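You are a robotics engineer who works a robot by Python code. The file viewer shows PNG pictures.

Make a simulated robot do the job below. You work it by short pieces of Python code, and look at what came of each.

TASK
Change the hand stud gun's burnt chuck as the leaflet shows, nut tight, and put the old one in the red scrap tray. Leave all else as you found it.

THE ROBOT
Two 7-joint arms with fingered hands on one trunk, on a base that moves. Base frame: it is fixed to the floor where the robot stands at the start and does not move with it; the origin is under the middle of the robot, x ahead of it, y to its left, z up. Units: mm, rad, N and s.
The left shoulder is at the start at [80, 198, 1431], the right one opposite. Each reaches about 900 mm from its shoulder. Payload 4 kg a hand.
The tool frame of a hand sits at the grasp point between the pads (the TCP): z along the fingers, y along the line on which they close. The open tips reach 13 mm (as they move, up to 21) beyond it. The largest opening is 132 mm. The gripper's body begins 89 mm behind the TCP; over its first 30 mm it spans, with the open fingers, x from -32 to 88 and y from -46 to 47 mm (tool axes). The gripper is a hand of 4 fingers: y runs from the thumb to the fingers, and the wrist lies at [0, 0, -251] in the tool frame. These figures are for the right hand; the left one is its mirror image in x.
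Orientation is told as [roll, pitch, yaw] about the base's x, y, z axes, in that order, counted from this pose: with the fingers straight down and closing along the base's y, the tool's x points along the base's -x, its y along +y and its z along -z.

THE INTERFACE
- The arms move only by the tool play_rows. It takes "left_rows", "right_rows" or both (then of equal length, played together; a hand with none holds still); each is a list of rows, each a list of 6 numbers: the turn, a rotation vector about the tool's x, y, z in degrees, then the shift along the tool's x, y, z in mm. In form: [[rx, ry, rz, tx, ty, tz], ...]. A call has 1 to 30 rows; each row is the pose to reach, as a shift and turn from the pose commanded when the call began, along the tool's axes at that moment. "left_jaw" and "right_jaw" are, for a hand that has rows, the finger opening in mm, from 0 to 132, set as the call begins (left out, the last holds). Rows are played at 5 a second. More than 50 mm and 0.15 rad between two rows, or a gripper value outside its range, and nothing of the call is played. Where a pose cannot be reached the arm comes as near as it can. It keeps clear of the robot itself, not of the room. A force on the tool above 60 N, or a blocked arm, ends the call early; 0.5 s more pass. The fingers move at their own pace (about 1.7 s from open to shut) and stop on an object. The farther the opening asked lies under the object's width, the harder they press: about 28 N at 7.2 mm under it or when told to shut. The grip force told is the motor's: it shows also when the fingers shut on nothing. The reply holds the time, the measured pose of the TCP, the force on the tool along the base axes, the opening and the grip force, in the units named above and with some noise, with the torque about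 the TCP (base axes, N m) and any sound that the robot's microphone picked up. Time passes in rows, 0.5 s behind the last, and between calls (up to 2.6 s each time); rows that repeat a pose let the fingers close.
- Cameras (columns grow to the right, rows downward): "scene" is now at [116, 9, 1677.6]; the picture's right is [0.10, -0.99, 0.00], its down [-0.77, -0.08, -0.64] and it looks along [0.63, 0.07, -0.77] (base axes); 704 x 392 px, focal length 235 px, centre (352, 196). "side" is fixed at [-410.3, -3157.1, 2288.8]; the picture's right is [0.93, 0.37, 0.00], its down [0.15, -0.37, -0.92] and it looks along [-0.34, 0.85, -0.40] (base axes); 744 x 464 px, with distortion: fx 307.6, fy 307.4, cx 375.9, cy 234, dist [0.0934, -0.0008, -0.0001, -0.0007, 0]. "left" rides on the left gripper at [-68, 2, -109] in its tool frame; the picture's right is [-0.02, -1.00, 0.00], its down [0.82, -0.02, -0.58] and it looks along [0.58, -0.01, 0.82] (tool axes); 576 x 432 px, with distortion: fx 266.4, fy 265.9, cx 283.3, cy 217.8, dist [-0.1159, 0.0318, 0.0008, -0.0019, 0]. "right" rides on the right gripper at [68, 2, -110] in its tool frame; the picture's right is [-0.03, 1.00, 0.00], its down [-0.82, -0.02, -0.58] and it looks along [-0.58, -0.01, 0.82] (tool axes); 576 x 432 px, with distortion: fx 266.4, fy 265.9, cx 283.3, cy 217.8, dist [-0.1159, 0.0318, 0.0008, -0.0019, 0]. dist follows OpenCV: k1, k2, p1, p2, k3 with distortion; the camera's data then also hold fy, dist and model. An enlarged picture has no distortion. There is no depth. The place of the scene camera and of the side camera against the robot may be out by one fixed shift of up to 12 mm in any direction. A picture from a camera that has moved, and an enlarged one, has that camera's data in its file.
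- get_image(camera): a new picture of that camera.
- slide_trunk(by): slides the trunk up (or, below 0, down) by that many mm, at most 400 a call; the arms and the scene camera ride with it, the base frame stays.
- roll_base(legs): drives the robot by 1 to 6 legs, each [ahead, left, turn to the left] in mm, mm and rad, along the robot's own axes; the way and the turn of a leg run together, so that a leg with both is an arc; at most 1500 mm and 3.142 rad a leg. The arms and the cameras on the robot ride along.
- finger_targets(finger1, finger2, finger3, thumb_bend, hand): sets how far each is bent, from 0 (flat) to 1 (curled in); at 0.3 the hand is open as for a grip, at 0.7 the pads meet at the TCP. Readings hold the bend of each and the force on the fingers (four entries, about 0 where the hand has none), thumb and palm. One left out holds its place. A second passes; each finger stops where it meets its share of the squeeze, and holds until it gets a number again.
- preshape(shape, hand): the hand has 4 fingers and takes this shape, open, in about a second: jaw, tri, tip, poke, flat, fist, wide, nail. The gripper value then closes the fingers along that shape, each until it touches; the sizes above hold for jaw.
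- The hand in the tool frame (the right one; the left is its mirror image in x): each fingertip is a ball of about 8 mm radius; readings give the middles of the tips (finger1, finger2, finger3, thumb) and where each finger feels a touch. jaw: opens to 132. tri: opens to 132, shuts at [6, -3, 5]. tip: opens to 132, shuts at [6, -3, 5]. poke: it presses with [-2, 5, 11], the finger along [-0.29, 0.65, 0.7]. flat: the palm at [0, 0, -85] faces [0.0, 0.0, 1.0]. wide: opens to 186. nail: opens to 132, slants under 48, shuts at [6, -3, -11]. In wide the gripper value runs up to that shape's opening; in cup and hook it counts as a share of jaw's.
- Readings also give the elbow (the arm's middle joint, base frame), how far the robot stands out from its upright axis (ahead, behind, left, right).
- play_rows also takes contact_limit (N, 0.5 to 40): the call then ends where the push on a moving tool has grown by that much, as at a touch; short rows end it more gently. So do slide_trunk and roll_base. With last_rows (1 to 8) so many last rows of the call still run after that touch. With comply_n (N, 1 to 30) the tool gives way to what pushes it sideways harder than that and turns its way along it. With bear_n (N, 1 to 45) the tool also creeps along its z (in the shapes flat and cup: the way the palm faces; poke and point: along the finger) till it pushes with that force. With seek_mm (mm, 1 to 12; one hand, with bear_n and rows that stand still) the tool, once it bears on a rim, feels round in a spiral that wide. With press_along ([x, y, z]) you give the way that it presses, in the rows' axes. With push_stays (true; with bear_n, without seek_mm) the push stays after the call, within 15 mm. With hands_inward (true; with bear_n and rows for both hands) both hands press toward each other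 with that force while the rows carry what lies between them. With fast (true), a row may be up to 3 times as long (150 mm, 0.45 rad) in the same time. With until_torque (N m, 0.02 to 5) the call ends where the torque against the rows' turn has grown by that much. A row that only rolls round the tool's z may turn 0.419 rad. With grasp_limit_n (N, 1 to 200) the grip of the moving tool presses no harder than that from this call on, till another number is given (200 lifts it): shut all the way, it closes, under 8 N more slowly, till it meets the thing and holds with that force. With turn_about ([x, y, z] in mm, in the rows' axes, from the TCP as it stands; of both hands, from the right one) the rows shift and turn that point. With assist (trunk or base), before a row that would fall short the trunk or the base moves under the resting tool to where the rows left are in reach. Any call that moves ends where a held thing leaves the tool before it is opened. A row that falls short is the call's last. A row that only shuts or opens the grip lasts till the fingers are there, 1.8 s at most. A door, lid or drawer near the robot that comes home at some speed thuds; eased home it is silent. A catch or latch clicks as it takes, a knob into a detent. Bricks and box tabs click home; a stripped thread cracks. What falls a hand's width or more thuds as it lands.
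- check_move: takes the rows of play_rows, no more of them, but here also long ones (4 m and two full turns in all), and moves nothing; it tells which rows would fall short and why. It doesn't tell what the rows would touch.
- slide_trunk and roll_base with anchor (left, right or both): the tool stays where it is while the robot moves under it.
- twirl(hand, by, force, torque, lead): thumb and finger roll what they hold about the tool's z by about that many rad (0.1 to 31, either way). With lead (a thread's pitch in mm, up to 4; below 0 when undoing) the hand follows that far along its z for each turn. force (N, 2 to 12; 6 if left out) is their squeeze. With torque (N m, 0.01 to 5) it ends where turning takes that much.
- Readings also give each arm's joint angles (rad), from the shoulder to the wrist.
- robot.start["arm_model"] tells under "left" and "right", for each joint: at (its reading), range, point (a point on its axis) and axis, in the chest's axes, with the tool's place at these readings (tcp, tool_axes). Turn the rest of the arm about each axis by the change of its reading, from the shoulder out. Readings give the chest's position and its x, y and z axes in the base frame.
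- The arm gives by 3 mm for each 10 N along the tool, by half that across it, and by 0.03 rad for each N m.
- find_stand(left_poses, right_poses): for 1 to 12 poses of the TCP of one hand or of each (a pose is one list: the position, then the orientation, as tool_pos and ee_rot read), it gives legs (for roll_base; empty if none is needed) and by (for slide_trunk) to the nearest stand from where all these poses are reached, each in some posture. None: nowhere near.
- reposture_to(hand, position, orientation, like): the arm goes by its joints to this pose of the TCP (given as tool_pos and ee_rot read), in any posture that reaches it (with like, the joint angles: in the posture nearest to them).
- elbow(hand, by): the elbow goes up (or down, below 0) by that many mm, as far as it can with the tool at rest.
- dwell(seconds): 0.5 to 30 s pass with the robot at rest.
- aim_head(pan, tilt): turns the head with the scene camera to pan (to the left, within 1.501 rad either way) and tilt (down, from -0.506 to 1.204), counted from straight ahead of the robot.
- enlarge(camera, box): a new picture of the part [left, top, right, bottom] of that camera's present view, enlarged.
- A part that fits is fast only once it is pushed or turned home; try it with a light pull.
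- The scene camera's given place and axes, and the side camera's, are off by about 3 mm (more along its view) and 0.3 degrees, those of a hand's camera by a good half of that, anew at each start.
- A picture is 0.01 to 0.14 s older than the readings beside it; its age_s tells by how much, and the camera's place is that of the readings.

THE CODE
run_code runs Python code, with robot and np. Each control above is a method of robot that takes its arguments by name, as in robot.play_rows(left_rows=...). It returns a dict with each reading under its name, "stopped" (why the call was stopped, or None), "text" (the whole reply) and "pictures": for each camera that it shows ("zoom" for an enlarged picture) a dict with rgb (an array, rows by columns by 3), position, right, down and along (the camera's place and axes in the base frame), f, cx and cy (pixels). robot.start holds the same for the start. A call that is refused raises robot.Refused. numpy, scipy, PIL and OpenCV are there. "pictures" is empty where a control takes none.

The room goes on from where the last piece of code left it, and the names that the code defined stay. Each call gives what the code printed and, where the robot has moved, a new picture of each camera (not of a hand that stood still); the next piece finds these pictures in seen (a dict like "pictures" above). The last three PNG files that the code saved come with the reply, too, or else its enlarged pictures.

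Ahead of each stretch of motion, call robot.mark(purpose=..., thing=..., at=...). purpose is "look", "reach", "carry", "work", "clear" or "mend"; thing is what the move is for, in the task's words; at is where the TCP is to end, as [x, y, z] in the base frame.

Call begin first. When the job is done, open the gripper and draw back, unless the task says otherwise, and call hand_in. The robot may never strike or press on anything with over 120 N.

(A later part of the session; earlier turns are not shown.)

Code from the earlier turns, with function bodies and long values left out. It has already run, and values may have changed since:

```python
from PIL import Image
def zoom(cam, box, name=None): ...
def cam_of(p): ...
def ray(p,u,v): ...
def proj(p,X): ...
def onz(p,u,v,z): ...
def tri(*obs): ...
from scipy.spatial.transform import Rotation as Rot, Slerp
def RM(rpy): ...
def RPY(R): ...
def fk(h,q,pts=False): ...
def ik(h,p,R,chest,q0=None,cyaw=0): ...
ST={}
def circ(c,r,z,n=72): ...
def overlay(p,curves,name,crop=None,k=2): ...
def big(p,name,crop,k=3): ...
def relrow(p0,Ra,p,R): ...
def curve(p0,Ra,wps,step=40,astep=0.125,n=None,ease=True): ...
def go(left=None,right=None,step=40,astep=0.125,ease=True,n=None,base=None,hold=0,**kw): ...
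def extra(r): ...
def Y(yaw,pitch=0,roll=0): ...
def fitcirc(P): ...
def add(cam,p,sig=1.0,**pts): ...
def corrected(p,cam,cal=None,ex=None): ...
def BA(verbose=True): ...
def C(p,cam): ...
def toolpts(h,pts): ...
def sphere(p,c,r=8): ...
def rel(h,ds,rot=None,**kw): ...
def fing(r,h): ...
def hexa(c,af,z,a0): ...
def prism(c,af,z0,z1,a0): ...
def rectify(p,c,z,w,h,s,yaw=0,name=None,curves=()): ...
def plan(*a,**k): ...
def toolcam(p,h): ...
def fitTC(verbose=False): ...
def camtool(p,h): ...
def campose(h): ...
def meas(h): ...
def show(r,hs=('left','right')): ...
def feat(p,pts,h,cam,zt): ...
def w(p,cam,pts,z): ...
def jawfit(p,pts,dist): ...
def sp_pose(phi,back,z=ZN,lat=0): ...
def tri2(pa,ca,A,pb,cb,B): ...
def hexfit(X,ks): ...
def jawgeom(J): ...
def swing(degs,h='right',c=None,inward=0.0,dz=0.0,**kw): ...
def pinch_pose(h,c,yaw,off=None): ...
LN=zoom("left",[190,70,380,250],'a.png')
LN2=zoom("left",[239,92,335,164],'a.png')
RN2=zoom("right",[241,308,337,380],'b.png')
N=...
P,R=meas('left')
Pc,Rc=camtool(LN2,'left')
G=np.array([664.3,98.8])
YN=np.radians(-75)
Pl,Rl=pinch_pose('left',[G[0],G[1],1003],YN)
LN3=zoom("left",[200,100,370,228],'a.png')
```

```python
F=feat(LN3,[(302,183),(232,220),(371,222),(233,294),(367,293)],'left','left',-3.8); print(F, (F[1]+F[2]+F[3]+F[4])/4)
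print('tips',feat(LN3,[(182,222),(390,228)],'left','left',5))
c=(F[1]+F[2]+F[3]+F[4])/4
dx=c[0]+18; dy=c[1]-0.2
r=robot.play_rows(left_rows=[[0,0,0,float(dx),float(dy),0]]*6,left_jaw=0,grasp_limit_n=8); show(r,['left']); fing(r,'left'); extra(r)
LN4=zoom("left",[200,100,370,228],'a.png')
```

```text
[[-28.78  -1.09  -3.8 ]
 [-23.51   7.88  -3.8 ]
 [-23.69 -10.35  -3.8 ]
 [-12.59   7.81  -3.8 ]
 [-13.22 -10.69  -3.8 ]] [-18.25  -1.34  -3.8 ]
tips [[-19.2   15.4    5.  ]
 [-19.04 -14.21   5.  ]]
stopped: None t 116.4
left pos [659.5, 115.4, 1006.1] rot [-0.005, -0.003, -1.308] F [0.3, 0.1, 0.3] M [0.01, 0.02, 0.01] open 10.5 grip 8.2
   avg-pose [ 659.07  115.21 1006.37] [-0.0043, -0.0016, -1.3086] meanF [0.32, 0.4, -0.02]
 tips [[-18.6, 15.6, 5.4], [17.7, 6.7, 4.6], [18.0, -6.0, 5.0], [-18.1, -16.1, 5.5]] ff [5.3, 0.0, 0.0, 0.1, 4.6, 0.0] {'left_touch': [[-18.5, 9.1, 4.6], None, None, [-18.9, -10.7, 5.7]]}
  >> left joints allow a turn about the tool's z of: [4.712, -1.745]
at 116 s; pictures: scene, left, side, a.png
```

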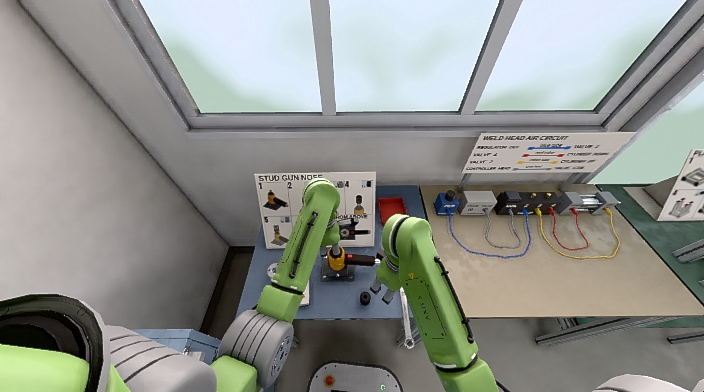

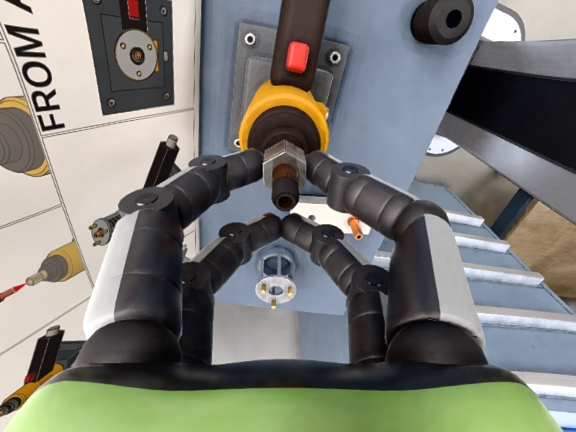

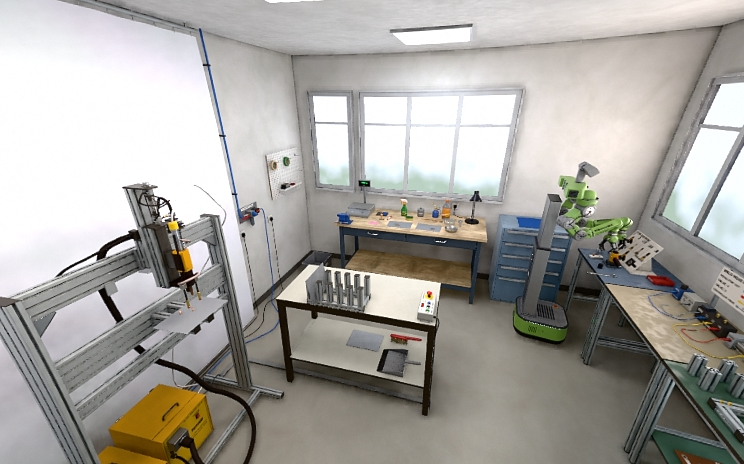

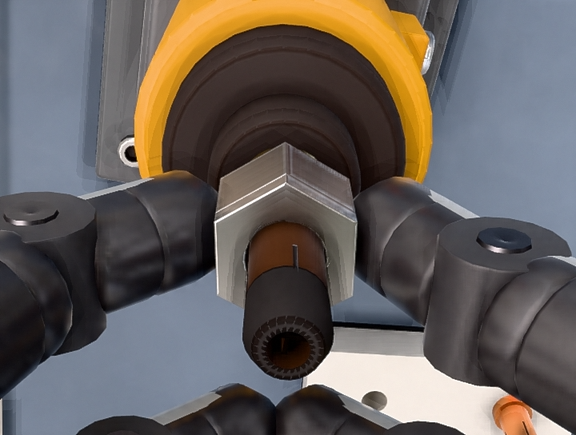

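```python
NUT_GRIP0=meas('left')
robot.mark(purpose="work",thing="chuck nut",at=[659,115,1015])
r=robot.twirl(hand="left",by=-0.3,force=6,lead=-1.5); show(r,['left']); fing(r,'left'); extra(r)
P,R=meas('left'); print('pinch',P+R@[-18,0,5])
LN5=zoom("left",[200,100,370,228],'a.png')
```

```text
stopped: None t 121.6
left pos [658.5, 116.5, 1007.4] rot [-0.005, -0.001, -1.01] F [0.1, 0.3, -0.1] M [0.0, 0.0, 0.01] open 17.9 grip 0.0
   avg-pose [ 658.71  115.5  1006.97] [-0.0039, -0.0013, -1.0098] meanF [-1.11, -0.3, 0.05]
 tips [[-17.9, 16.6, 4.6], [18.2, 9.4, 4.8], [18.0, -8.6, 5.0], [-18.2, -21.7, 5.1]] ff [0.0, 0.0, 0.0, 0.1, 0.1, 0.0] {}
  >> fingers rolled: -0.297
  >> strokes: 1
pinch [ 668.28  100.24 1001.99]
at 122 s; pictures: scene, left, side, a.png
```

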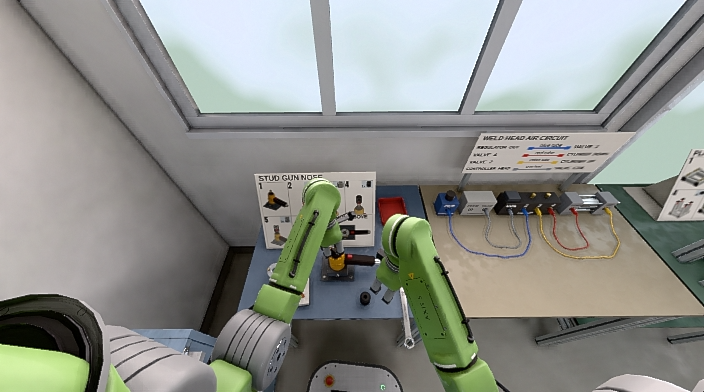

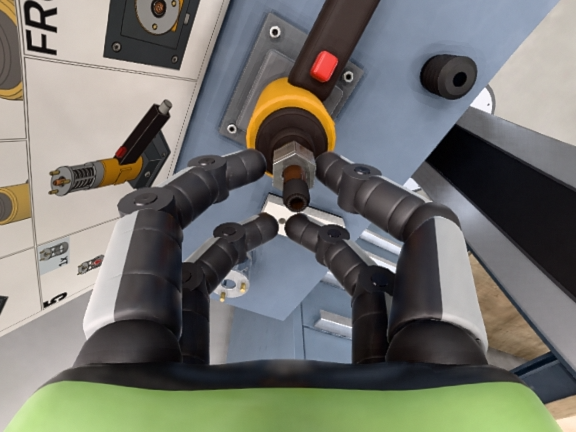

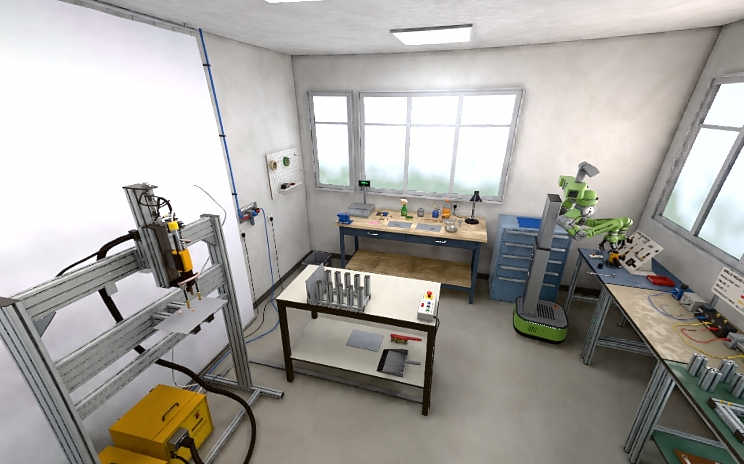

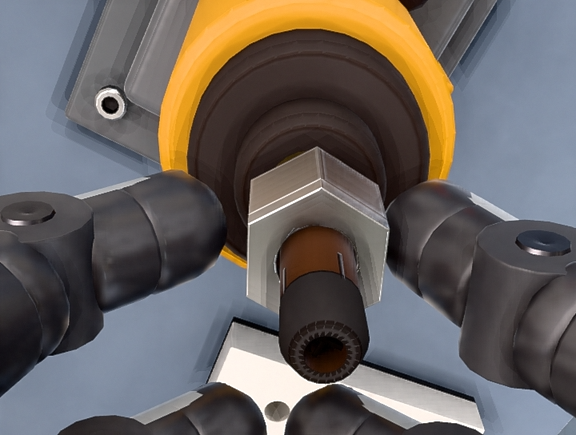

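```python
def nut_in_tool(p,pts,zt):
    F=feat(p,pts,'left','left',zt); c=F[1:].mean(0); d=F[0]-c
    return c,np.degrees(np.arctan2(d[1],-d[0]))
c,a=nut_in_tool(LN5,[(322,190),(249,224),(388,230),(247,299),(381,302)],-4.2); print(c,a)
P,R=meas('left'); print('axis',P+R@(c-[0,0.2,0]))
PIN=np.array([-18.,0,5])
def spin_rows(h,total,dz=0,n=None,shift=(0,0,0),lead_in=0,off=None,rate=0.3,level=True):
    """turn about the vertical through the pinch (total>0: anticlockwise from above)"""
    off=PIN if off is None else off
    P,R=meas(h); c=P+R@off; sh=np.array(shift,float); y0=RPY(R)[2]
    Rl=Y(y0) if level else R
    n=n or int(np.ceil(abs(total)/rate))+1
    w=np.ones(n); w[0]=w[-1]=0.5; t=np.cumsum(w)/w.sum(); rows=[]
    for i in range(lead_in): rows.append(relrow(P,R,c+sh*(i+1)/lead_in-Rl@off,Rl))
    for s in t:
        Q=Rot.from_euler('z',total*s).as_matrix()@Rl
        rows.append(relrow(P,R,c+sh+[0,0,dz*s]-Q@off,Q))
    prev=np.zeros(3)
    for row,s in zip(rows[lead_in:],t):
        v=np.array(row[:3]); nn=np.linalg.norm(v)
        if nn>1e-6:
            alt=v*(nn-360)/nn
            if np.linalg.norm(alt-prev)<np.linalg.norm(v-prev): v=alt
        row[:3]=[float(x) for x in v]; prev=v
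    return rows
sh=R@(c-[0,0.2,0]-[-18,0,c[2]]); sh[2]=1.0; print(sh)
rows=spin_rows('left',-np.radians(240),shift=sh,lead_in=2,rate=0.38); print(np.array(rows)[[1,2,5,8,-2,-1]])
print(robot.check_move(left_rows=rows)['text']); print(ST['left_joint angles'])
```

```text
[-17.53  -3.46  -4.2 ] -1.15272960020151
axis [ 664.96   98.72 1011.2 ]
[-3.34 -1.55  1.  ]
[[ -0.22   0.07  -0.     0.46  -3.68  -1.01]
 [ -0.21   0.09  10.     0.18  -0.55  -1.02]
 [ -0.15   0.2   70.   -11.39  13.24  -1.06]
 [ -0.03   0.29 130.   -29.11  10.11  -1.03]
 [  0.35   0.38 230.   -29.11 -17.47  -0.92]
 [  0.42   0.38 240.   -26.54 -19.27  -0.91]]
every row is in reach
left fingertips at the last pose, as now bent (base frame): [[651.0, 107.0, 1003.0], [639.0, 72.0, 1003.0], [656.0, 63.0, 1003.0], [684.0, 89.0, 1003.0]]
[-0.211, -0.483, 1.454, 0.848, 0.84, -2.293, 1.611]
at 122 s; pictures: scene, side
```

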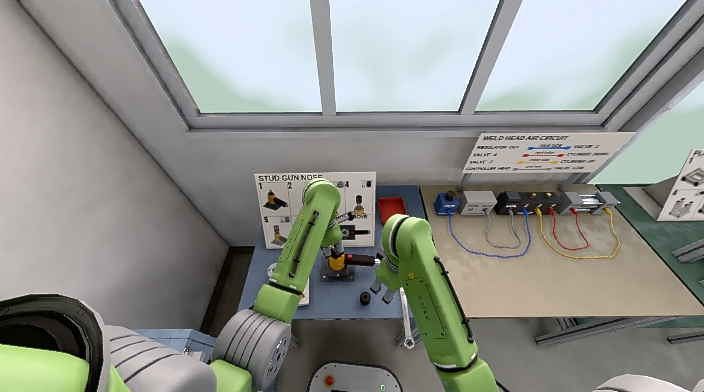

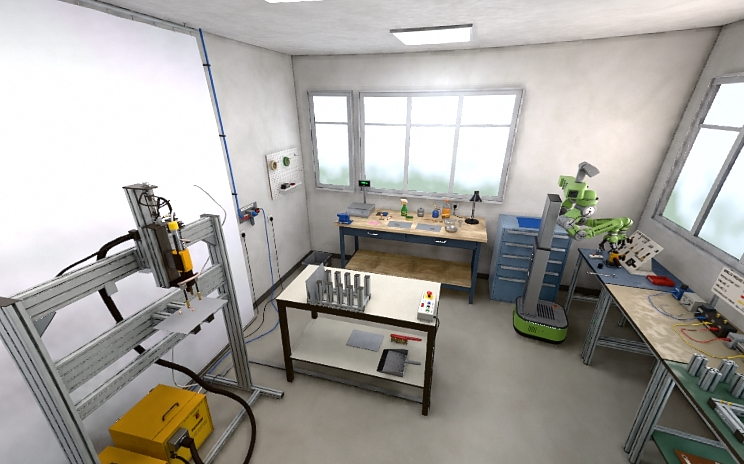

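```python
r=robot.play_rows(left_rows=rows,left_jaw=34,fast=True); show(r,['left']); fing(r,'left'); extra(r); print(r['left_joint angles'])
P,R=meas('left'); print('pinch',P+R@PIN)
LN6=zoom("left",[200,100,370,228],'a.png')
```

```text
stopped: None t 125.1
left pos [657.0, 82.4, 1007.5] rot [-0.004, 0.001, 1.083] F [0.4, -0.4, 0.6] M [0.01, -0.03, -0.02] open 33.8 grip 0.1
   avg-pose [ 657.47   82.78 1008.1 ] [-0.0033, 0.0016, 1.0837] meanF None
 tips [[-17.5, 25.1, 5.0], [18.7, 24.4, 4.9], [18.4, -24.9, 5.0], [-17.8, -25.6, 5.0]] ff [0.1, 0.0, 0.0, 0.1, 0.0, 0.1] {}
  >> left joints allow a turn about the tool's z of: [0.873, -5.585]
[-0.295, -0.244, 0.967, 1.271, 1.098, -2.637, -2.238]
pinch [ 665.91   98.67 1003.07]
at 125 s; pictures: scene, left, side, a.png
```

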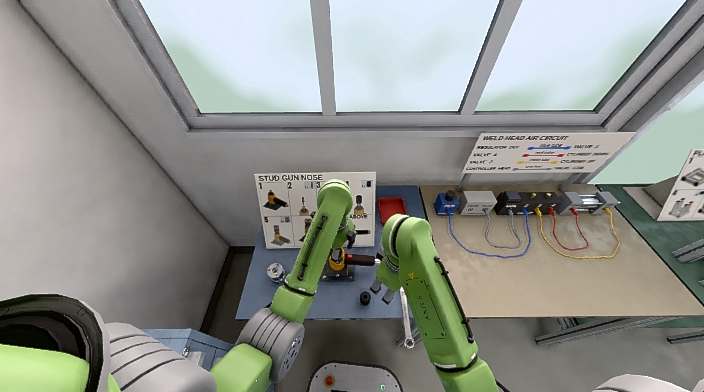

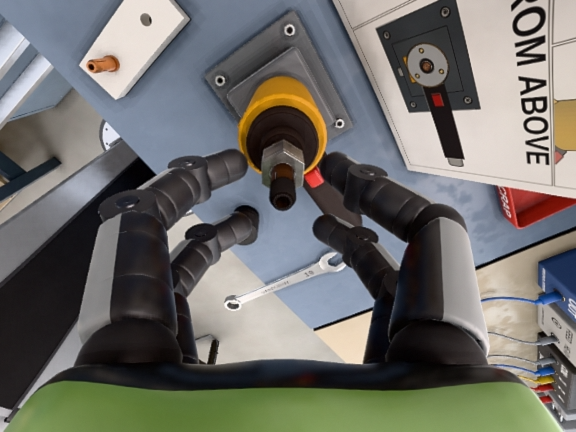

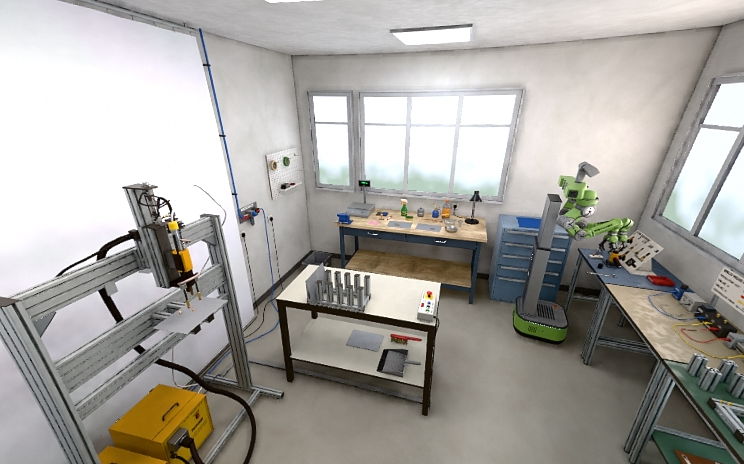

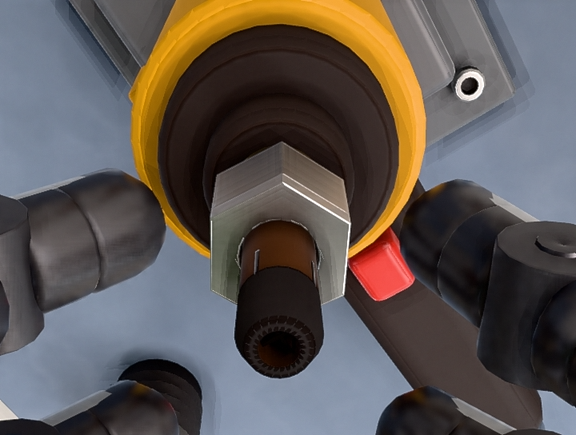

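```python
def pinch(h,limit=9,shift=(0,0,0),n=4):
    r=robot.play_rows(**{h+'_rows':[[0,0,0]+[float(x) for x in shift]]*n,h+'_jaw':0},grasp_limit_n=limit); show(r,[h]); fing(r,h); extra(r); return r
def spin(total_deg,dz=0,h='left',hold=0,rate=0.28,shift=(0,0,0),lead_in=0,**kw):
    rows=spin_rows(h,np.radians(total_deg),dz,shift=shift,lead_in=lead_in,rate=rate); rows+=[rows[-1]]*hold
    r=robot.play_rows(**{h+'_rows':rows},fast=rate>0.14,**kw); show(r,[h]); fing(r,h); extra(r)
    P,R=meas(h); print('pinch',P+R@PIN,'q7',r[h+'_joint angles'][6]); return r
r=pinch('left',9,(0,0.3,0))
RU0=zoom("right",[241,308,337,380])
r=spin(300,dz=2.2,hold=2)
LN7=zoom("left",[200,100,370,228],'a.png')
RU1=zoom("right",[241,308,337,380],'b.png')
```

```text
stopped: None t 127.0
left pos [657.0, 82.4, 1007.1] rot [-0.002, 0.002, 1.088] F [0.3, -0.4, 0.0] M [-0.02, 0.0, 0.03] open 9.1 grip 8.7
   avg-pose [ 657.7    82.87 1007.89] [-0.0018, 0.0028, 1.0888] meanF [-0.17, 0.03, 0.39]
 tips [[-17.6, 15.4, 4.9], [17.8, 5.9, 4.5], [18.1, -5.7, 4.2], [-18.1, -14.7, 4.9]] ff [8.5, 0.1, 0.1, 0.1, 8.6, 0.1] {'left_touch': [[-17.0, 9.8, 4.4], None, None, [-18.1, -8.9, 5.1]]}
  >> left joints allow a turn about the tool's z of: [0.873, -5.585]
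stopped: None t 131.6
left pos [647.0, 97.6, 1010.2] rot [-0.002, -0.001, 0.039] F [0.4, 0.0, -1.6] M [0.01, 0.06, -0.03] open 9.6 grip 8.5
   avg-pose [ 647.88   97.44 1010.44] [-0.0012, -0.0002, 0.0381] meanF [0.16, -1.15, -1.74]
 tips [[-18.5, 14.4, 5.1], [17.8, 5.9, 4.5], [18.1, -5.7, 4.2], [-18.4, -16.8, 5.4]] ff [8.6, 0.0, 0.1, 0.0, 8.9, 0.1] {'left_touch': [[-17.9, 8.8, 5.6], None, None, [-18.2, -9.8, 5.6]]}
  >> left joints allow a turn about the tool's z of: [6.109, -0.349]
pinch [ 665.87   98.12 1005.44] q7 2.634
at 132 s; pictures: scene, left, side, a.png, b.png
```

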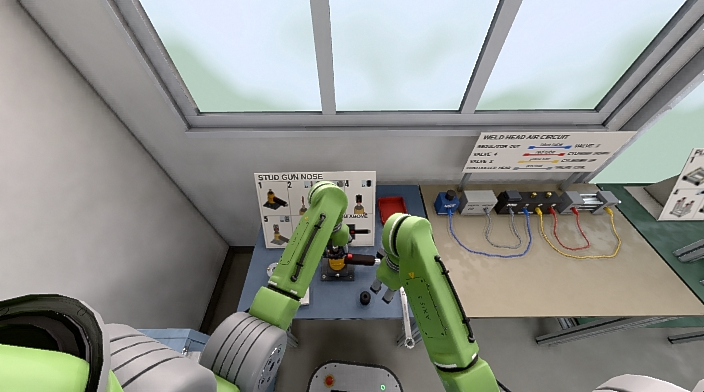

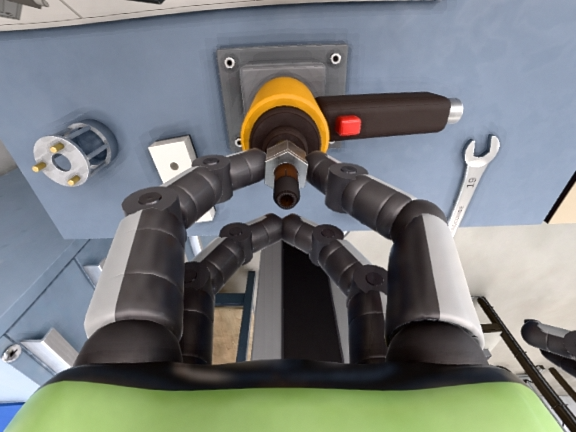

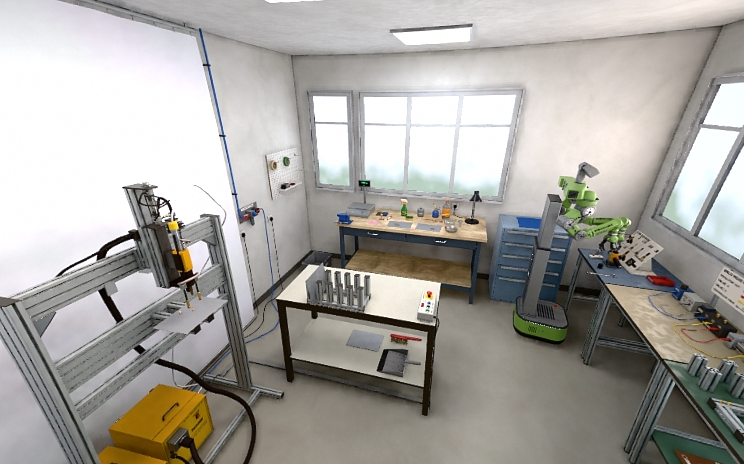

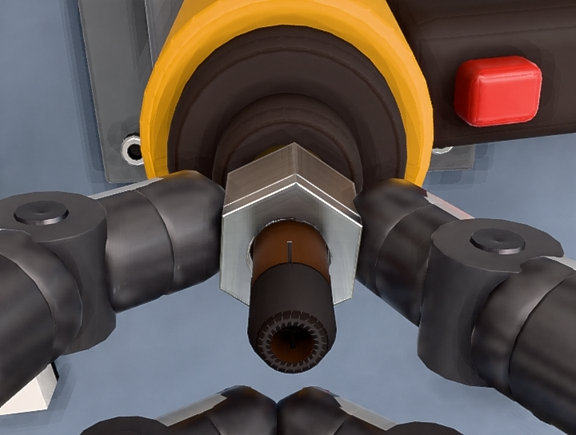

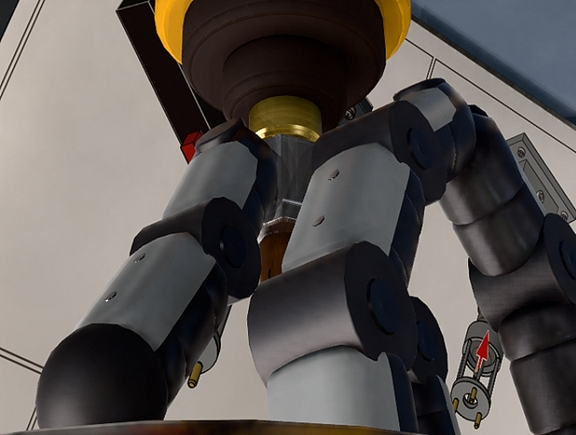

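```python
AX=np.array([665.4,98.5])
def rewind(deg,dz=0,k=0.5):
    P,R=meas('left'); c=P+R@PIN; sh=np.r_[k*(AX-c[:2]),0]
    rows=spin_rows('left',np.radians(deg),dz,shift=sh,lead_in=2,rate=0.4)
    r=robot.play_rows(left_rows=rows,left_jaw=32,fast=True); show(r,['left']); extra(r)
    P,R=meas('left'); print('pinch',P+R@PIN,'q7',r['left_joint angles'][6]); return r
r=rewind(-300,dz=-1.0)
RU2=zoom("right",[241,308,337,380]); LN8=zoom("left",[200,100,370,228],'a.png')
r=pinch('left',9)
r=spin(300,dz=2.3,hold=2)
LN9=zoom("left",[200,100,370,228],'c.png')
Image.fromarray(np.hstack([RN2['rgb'][:,180:400],RU0['rgb'][:,180:400],RU2['rgb'][:,180:400],zoom("right",[241,308,337,380])['rgb'][:,180:400]])).save('b.png')
```

```text
stopped: None t 135.6
left pos [656.8, 83.8, 1007.5] rot [0.0, -0.002, 1.087] F [-0.1, -0.8, -0.3] M [-0.01, 0.02, -0.01] open 31.4 grip 0.0
   avg-pose [ 657.46   83.57 1007.47] [-0.0001, -0.0017, 1.0874] meanF None
  >> left joints allow a turn about the tool's z of: [0.873, -5.585]
pinch [ 665.83   99.51 1002.5 ] q7 -2.236
stopped: None t 138.0
left pos [656.9, 83.9, 1007.2] rot [0.0, 0.0, 1.089] F [0.4, -1.3, -4.2] M [-0.09, 0.09, -0.02] open 9.6 grip 9.2
   avg-pose [ 657.58   83.54 1006.94] [-0.0003, 0.0011, 1.09] meanF [0.28, -0.18, -0.34]
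 tips [[-18.4, 15.5, 5.0], [18.1, 6.0, 4.2], [18.5, -5.3, 3.9], [-18.1, -15.0, 5.4]] ff [7.0, 0.0, 0.1, 0.1, 7.9, 0.0] {'left_touch': [[-18.0, 8.8, 4.9], None, None, [-18.4, -9.8, 5.5]]}
  >> left joints allow a turn about the tool's z of: [0.873, -5.585]
stopped: None t 142.7
left pos [646.4, 98.1, 1009.3] rot [0.005, 0.003, 0.04] F [0.4, -2.2, -4.6] M [-0.05, 0.05, -0.08] open 9.1 grip 8.7
   avg-pose [ 646.58   97.41 1009.98] [0.0042, 0.0033, 0.0406] meanF [0.4, -2.34, -4.88]
 tips [[-17.7, 13.9, 5.2], [18.1, 6.0, 4.2], [18.5, -5.3, 3.9], [-18.2, -16.3, 5.8]] ff [7.1, 0.1, 0.0, 0.0, 9.3, 0.0] {'left_touch': [[-17.6, 9.1, 4.8], None, None, [-17.9, -11.4, 5.6]]}
  >> left joints allow a turn about the tool's z of: [6.109, -0.349]
pinch [ 664.54   98.16 1004.92] q7 2.656
at 143 s; pictures: scene, side, a.png, c.png, b.png
```

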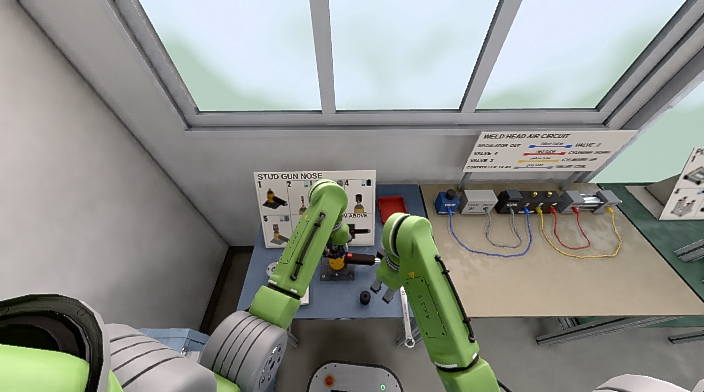

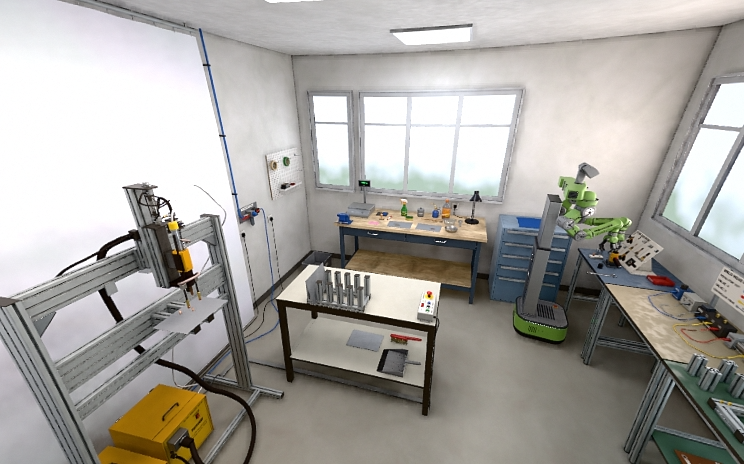

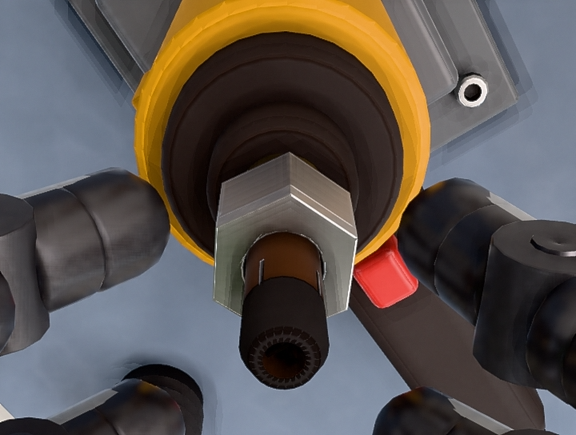

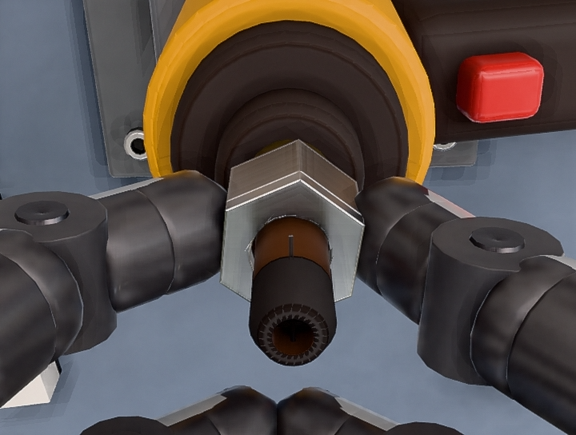

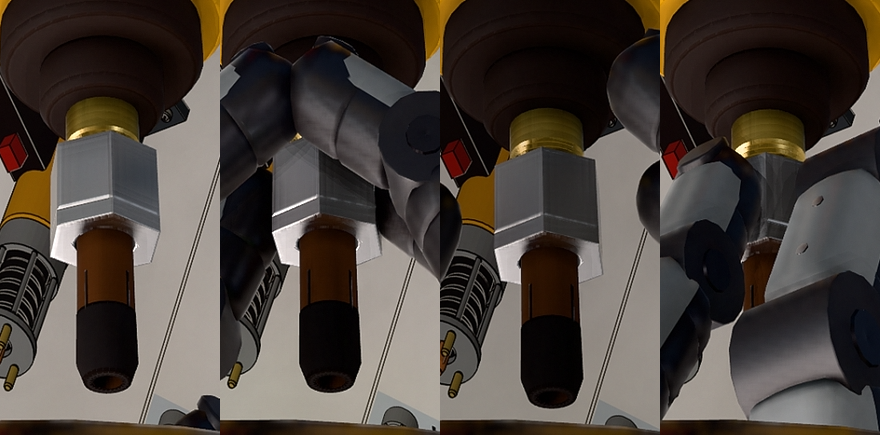

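```python
def cycle_off():
    r=rewind(-300,dz=-1.2)
    a=zoom("right",[241,308,337,380])
    r=pinch('left',9)
    r=spin(300,dz=2.4,hold=2)
    return r,a
pics=[]
for i in range(2):
    r,a=cycle_off(); pics.append(a['rgb'][:,180:400])
    if r['stopped'] or r['left_mean force'][2]>-1.2: break
LN9=zoom("left",[200,100,370,228],'c.png')
Image.fromarray(np.hstack(pics+[zoom("right",[241,308,337,380])['rgb'][:,180:400]])).save('b.png')
```

```text
stopped: None t 146.9
left pos [657.3, 83.7, 1010.1] rot [-0.005, 0.004, 1.086] F [-0.7, -0.8, 0.3] M [-0.04, 0.01, 0.0] open 31.3 grip 0.0
   avg-pose [ 658.4    83.02 1010.38] [-0.0047, 0.0029, 1.0864] meanF None
  >> left joints allow a turn about the tool's z of: [0.873, -5.585]
pinch [ 666.8    98.93 1005.33] q7 -2.154
stopped: None t 148.8
left pos [657.5, 83.6, 1009.8] rot [-0.005, 0.002, 1.091] F [1.1, -0.3, 0.8] M [-0.02, 0.0, 0.02] open 10.8 grip 8.5
   avg-pose [ 658.89   82.84 1010.24] [-0.0051, 0.002, 1.0907] meanF [0.11, -0.05, 0.11]
 tips [[-18.3, 15.7, 3.9], [18.6, 7.6, 3.6], [17.4, -3.5, 3.9], [-17.2, -15.4, 5.0]] ff [5.0, 0.1, 0.0, 0.0, 5.0, 0.1] {'left_touch': [[-17.8, 10.3, 3.6], None, None, [-18.3, -9.1, 5.0]]}
  >> left joints allow a turn about the tool's z of: [0.873, -5.585]
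stopped: None t 153.4
left pos [647.0, 98.6, 1012.8] rot [0.003, -0.003, 0.046] F [-1.3, -3.0, -3.9] M [0.0, 0.07, -0.08] open 9.9 grip 8.6
   avg-pose [ 647.74   97.94 1012.71] [0.0043, -0.0022, 0.045] meanF [-1.86, -3.29, -4.06]
 tips [[-18.1, 13.7, 4.0], [17.8, 7.3, 5.7], [18.0, -3.8, 4.6], [-18.2, -15.9, 4.7]] ff [5.2, 0.0, 0.0, 0.0, 8.7, 0.0] {'left_touch': [[-17.3, 9.1, 3.5], None, None, [-18.1, -10.7, 4.9]]}
  >> left joints allow a turn about the tool's z of: [6.109, -0.349]
pinch [ 665.74   98.78 1007.75] q7 2.667
stopped: None t 157.7
left pos [655.8, 83.9, 1011.0] rot [-0.003, -0.002, 1.086] F [0.2, 0.7, -1.2] M [0.0, 0.03, -0.01] open 32.8 grip 0.0
   avg-pose [ 656.79   83.47 1011.17] [-0.0022, -0.0016, 1.0858] meanF None
  >> left joints allow a turn about the tool's z of: [0.873, -5.411]
pinch [ 665.19   99.39 1006.2 ] q7 -2.159
stopped: None t 159.6
left pos [655.7, 83.7, 1011.3] rot [-0.004, -0.002, 1.088] F [-0.7, -0.1, 0.2] M [-0.01, 0.01, -0.02] open 10.7 grip 8.4
   avg-pose [ 657.07   83.98 1011.49] [-0.0035, -0.0022, 1.0887] meanF [-0.14, -0.08, 0.03]
 tips [[-18.0, 13.9, 5.2], [17.3, 6.3, 5.1], [17.9, -6.1, 4.8], [-18.2, -15.0, 5.0]] ff [5.9, 0.1, 0.1, 0.1, 5.4, 0.1] {'left_touch': [[-18.3, 9.1, 5.1], None, None, [-18.5, -10.1, 4.7]]}
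  >> left joints allow a turn about the tool's z of: [0.873, -5.411]
stopped: None t 164.2
left pos [647.2, 98.3, 1013.6] rot [-0.003, 0.009, 0.042] F [-0.6, -0.3, -2.8] M [0.01, 0.07, -0.03] open 10.7 grip 9.1
   avg-pose [ 648.03   97.4  1014.38] [-0.0029, 0.0091, 0.0416] meanF [0.35, 0.43, -2.35]
 tips [[-18.0, 13.9, 5.2], [17.8, 5.8, 4.0], [18.3, -6.0, 3.4], [-18.2, -15.0, 5.0]] ff [8.2, 0.1, 0.0, 0.1, 8.0, 0.0] {'left_touch': [[-17.6, 7.5, 4.7], None, None, [-18.8, -11.5, 5.2]]}
  >> left joints allow a turn about the tool's z of: [6.109, -0.349]
pinch [ 665.97   98.13 1009.22] q7 2.677
at 164 s; pictures: scene, left, side, c.png, b.png
```

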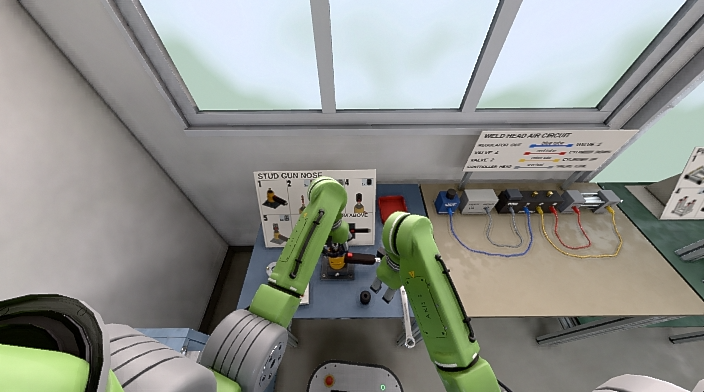

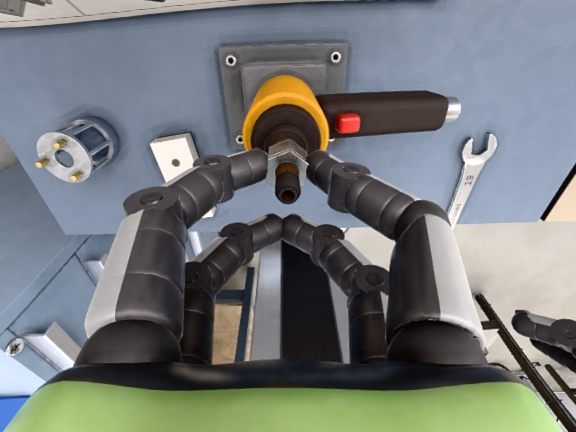

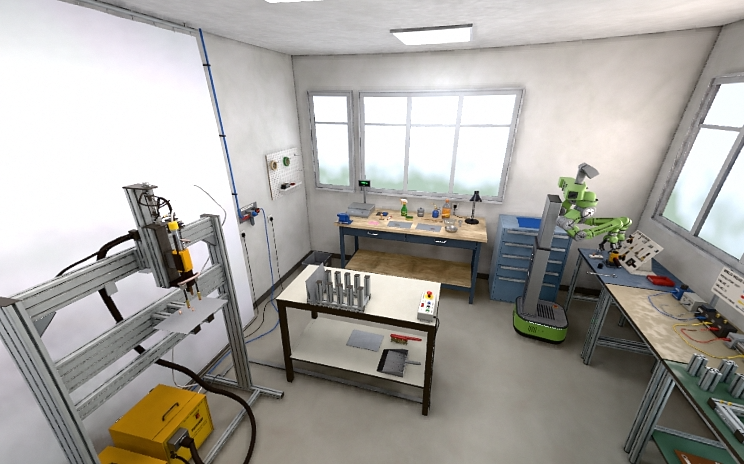

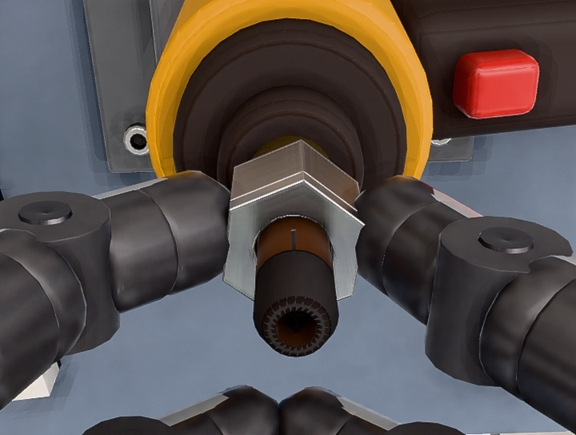

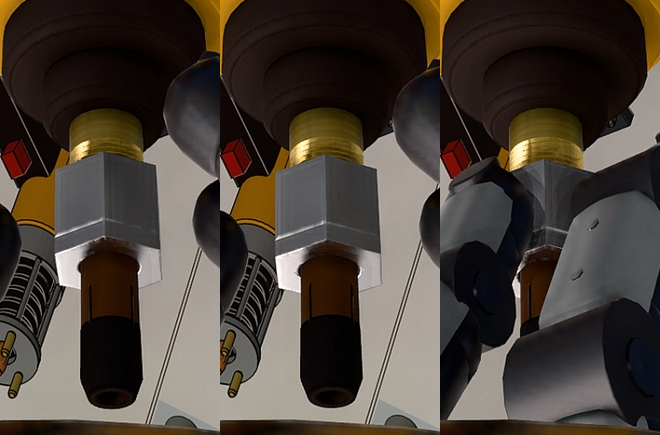

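```python
NS=4
def cycle_off():
    global NS
    P,R=meas('left'); zc=(P+R@PIN)[2]-0.3*min(0,ST['left_mean force'][2])
    r=rewind(-300,dz=float(np.clip(1003+0.833*NS-0.5-zc,-3.5,0)))
    a=zoom("right",[241,308,337,380])
    r=pinch('left',9)
    r=spin(300,dz=2.5,hold=2); NS+=1
    return r,a
pics=[]
for i in range(2):
    r,a=cycle_off(); pics.append(a['rgb'][:,180:400])
    if r['stopped'] or r['left_mean force'][2]>-1.0: break
print('strokes',NS)
LN9=zoom("left",[200,100,370,228],'c.png')
Image.fromarray(np.hstack(pics+[zoom("right",[241,308,337,380])['rgb'][:,180:400]])).save('b.png')
```

```text
stopped: None t 168.0
left pos [655.7, 82.5, 1012.4] rot [-0.002, -0.005, 1.086] F [1.2, 0.0, 0.3] M [-0.01, 0.01, -0.03] open 31.8 grip 0.1
   avg-pose [ 657.07   82.1  1012.16] [-0.0025, -0.0048, 1.0852] meanF None
  >> left joints allow a turn about the tool's z of: [0.873, -5.411]
pinch [ 665.49   98.04 1007.25] q7 -2.149
stopped: None t 169.8
left pos [656.3, 83.0, 1011.1] rot [0.0, -0.005, 1.087] F [0.2, 0.6, 0.6] M [0.03, 0.01, -0.02] open 9.6 grip 9.3
   avg-pose [ 657.53   83.17 1010.94] [-0.0002, -0.0043, 1.0875] meanF [0.0, -0.01, 0.0]
 tips [[-18.4, 14.8, 4.8], [18.1, 5.0, 3.7], [18.9, -4.6, 5.2], [-17.8, -14.2, 4.8]] ff [7.6, 0.0, 0.1, 0.0, 7.9, 0.1] {'left_touch': [[-18.3, 10.3, 4.6], None, None, [-18.7, -9.6, 5.3]]}
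  >> left joints allow a turn about the tool's z of: [0.873, -5.411]
stopped: None t 174.5
left pos [647.0, 98.4, 1013.8] rot [-0.002, 0.001, 0.037] F [0.7, -0.7, -0.7] M [-0.04, -0.02, -0.04] open 9.0 grip 9.2
   avg-pose [ 647.54   97.74 1013.69] [-0.0017, 0.0016, 0.037] meanF [-0.39, -1.89, -0.4]
 tips [[-18.4, 14.8, 4.8], [18.1, 5.0, 3.7], [18.9, -4.6, 5.2], [-17.8, -14.2, 4.8]] ff [7.7, 0.0, 0.0, 0.1, 9.4, 0.0] {'left_touch': [[-18.4, 9.2, 4.3], None, None, [-19.3, -9.9, 4.5]]}
  >> left joints allow a turn about the tool's z of: [6.109, -0.349]
pinch [ 665.52   98.39 1008.67] q7 2.672
strokes 5
at 175 s; pictures: scene, side, c.png, b.png
```

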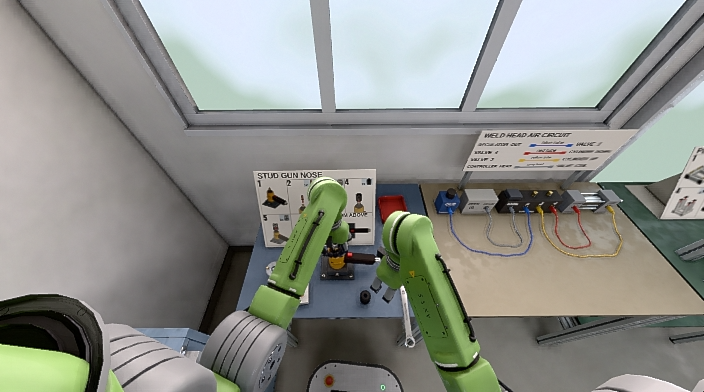

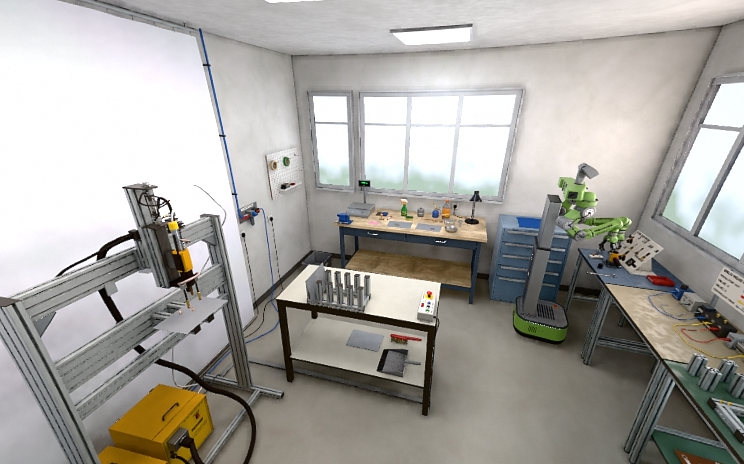

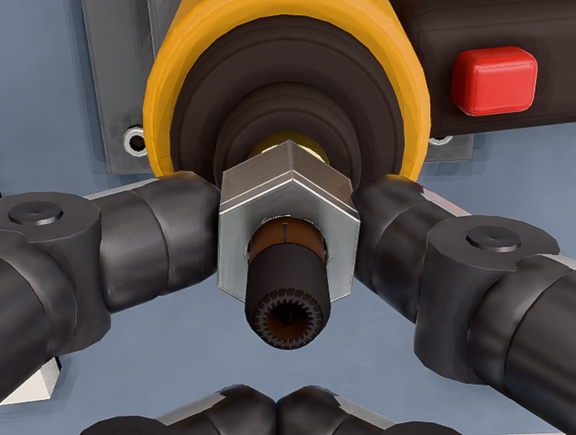

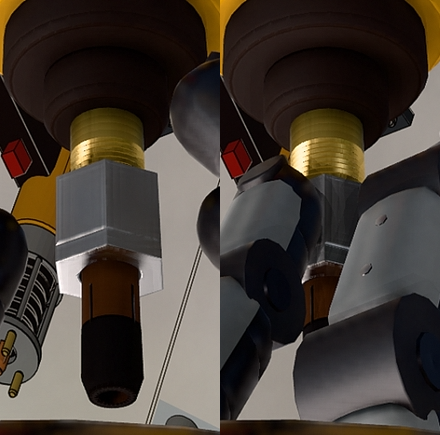

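```python
NUT_OFF=meas('left'); LNoff=LN9
robot.mark(purpose="carry",thing="chuck nut",at=[640,360,1045])
r=rel('left',[[0,-0.5,z] for z in (3,8,14,20,26,32,38,44)],contact_limit=4); fing(r,'left')
LN10=zoom("left",[200,100,370,228],'a.png')
RU3=zoom("right",[241,308,337,380],'b.png')
```

```text
stopped: None t 176.8
left pos [647.3, 98.8, 1058.0] rot [-0.002, -0.001, 0.037] F [0.3, 0.2, -0.4] M [0.0, 0.0, -0.03] open 9.0 grip 9.0
   avg-pose [ 647.6    98.05 1058.64] [-0.0021, 0.0006, 0.0369] meanF None
  >> left joints allow a turn about the tool's z of: [6.109, 0.0]
 tips [[-18.4, 14.8, 4.8], [18.1, 5.0, 3.7], [18.9, -4.6, 5.2], [-17.8, -14.2, 4.8]] ff [8.5, 0.0, 0.0, 0.0, 8.4, 0.0] {'left_touch': [[-17.9, 8.9, 5.1], None, None, [-18.9, -10.0, 5.4]]}
at 177 s; pictures: scene, left, side, a.png, b.png
```

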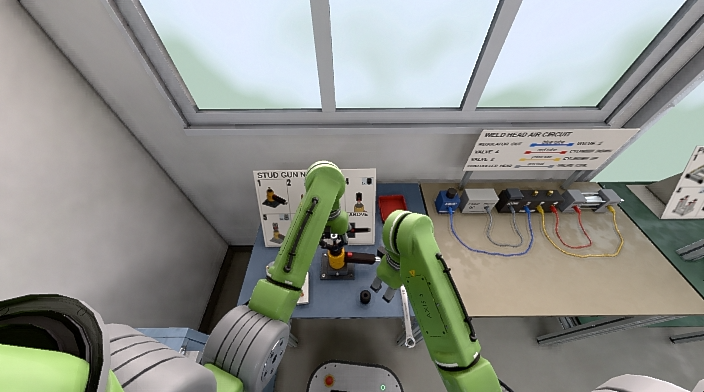

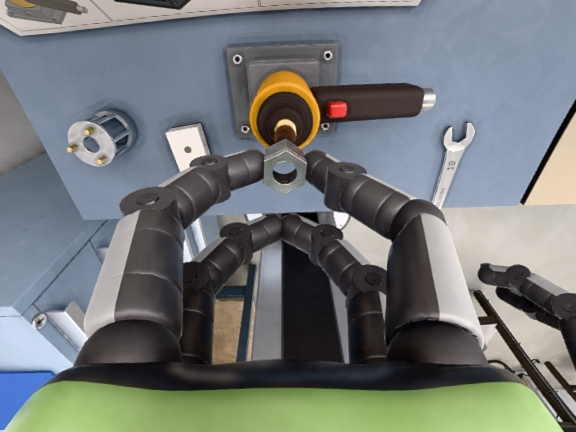

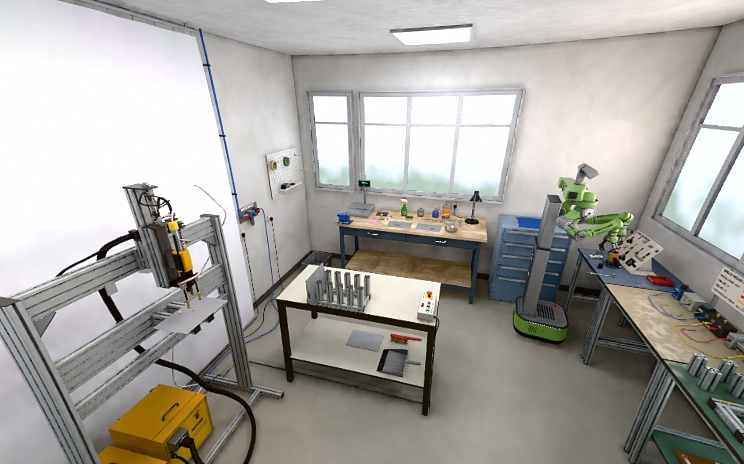

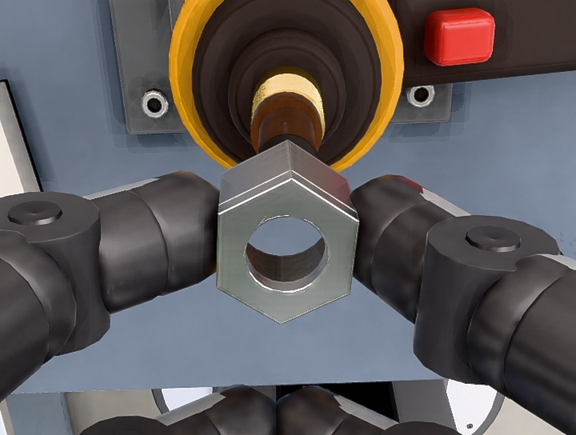

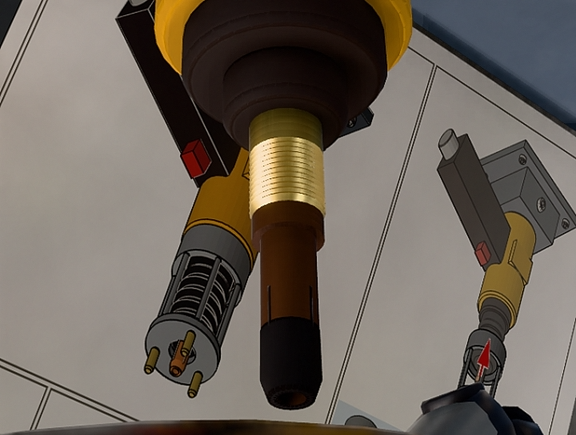

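```python
G=np.array([665.2,98.6]); YC=0.95
Pr,Rr=pinch_pose('right',[G[0],G[1],1050],YC)
robot.mark(purpose="reach",thing="burnt chuck",at=[float(x) for x in pinch_pose('right',[G[0],G[1],1022],YC)[0]])
r=go(left=[([645,200,1060],None),([635,365,1045],Y(0.04))],right=[([600,10,1058],None),(Pr,Rr)],right_jaw=26,step=32)
fing(r,'left')
RC1=zoom("right",[215,85,355,190],'a.png')
S26=zoom("scene",[318,232,366,268],'b.png')
```

```text
stopped: None t 180.2
left pos [632.6, 365.5, 1043.7] rot [0.001, -0.001, 0.043] F [-0.6, 0.3, 0.0] M [0.01, 0.01, 0.01] open 9.0 grip 8.7
right pos [674.8, 114.4, 1054.5] rot [-0.003, 0.003, 0.951] F [0.5, -0.5, -0.4] M [0.03, 0.02, 0.0] open 25.0 grip 0.0
   avg-pose [ 633.68  365.44 1044.56] [0.0019, -0.0006, 0.0426] meanF None
   avg-pose [ 674.94  113.98 1054.72] [-0.0033, 0.0035, 0.951] meanF None
  >> left joints allow a turn about the tool's z of: [5.411, -0.873]
  >> right joints allow a turn about the tool's z of: [2.967, -3.491]
 tips [[-18.4, 14.8, 4.8], [18.1, 5.0, 3.7], [18.9, -4.6, 5.2], [-17.8, -14.2, 4.8]] ff [8.5, 0.0, 0.0, 0.0, 8.5, 0.0] {'left_touch': [[-18.1, 9.4, 5.0], None, None, [-18.7, -10.0, 4.7]]}
at 180 s; pictures: scene, right, left, side, a.png, b.png
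```

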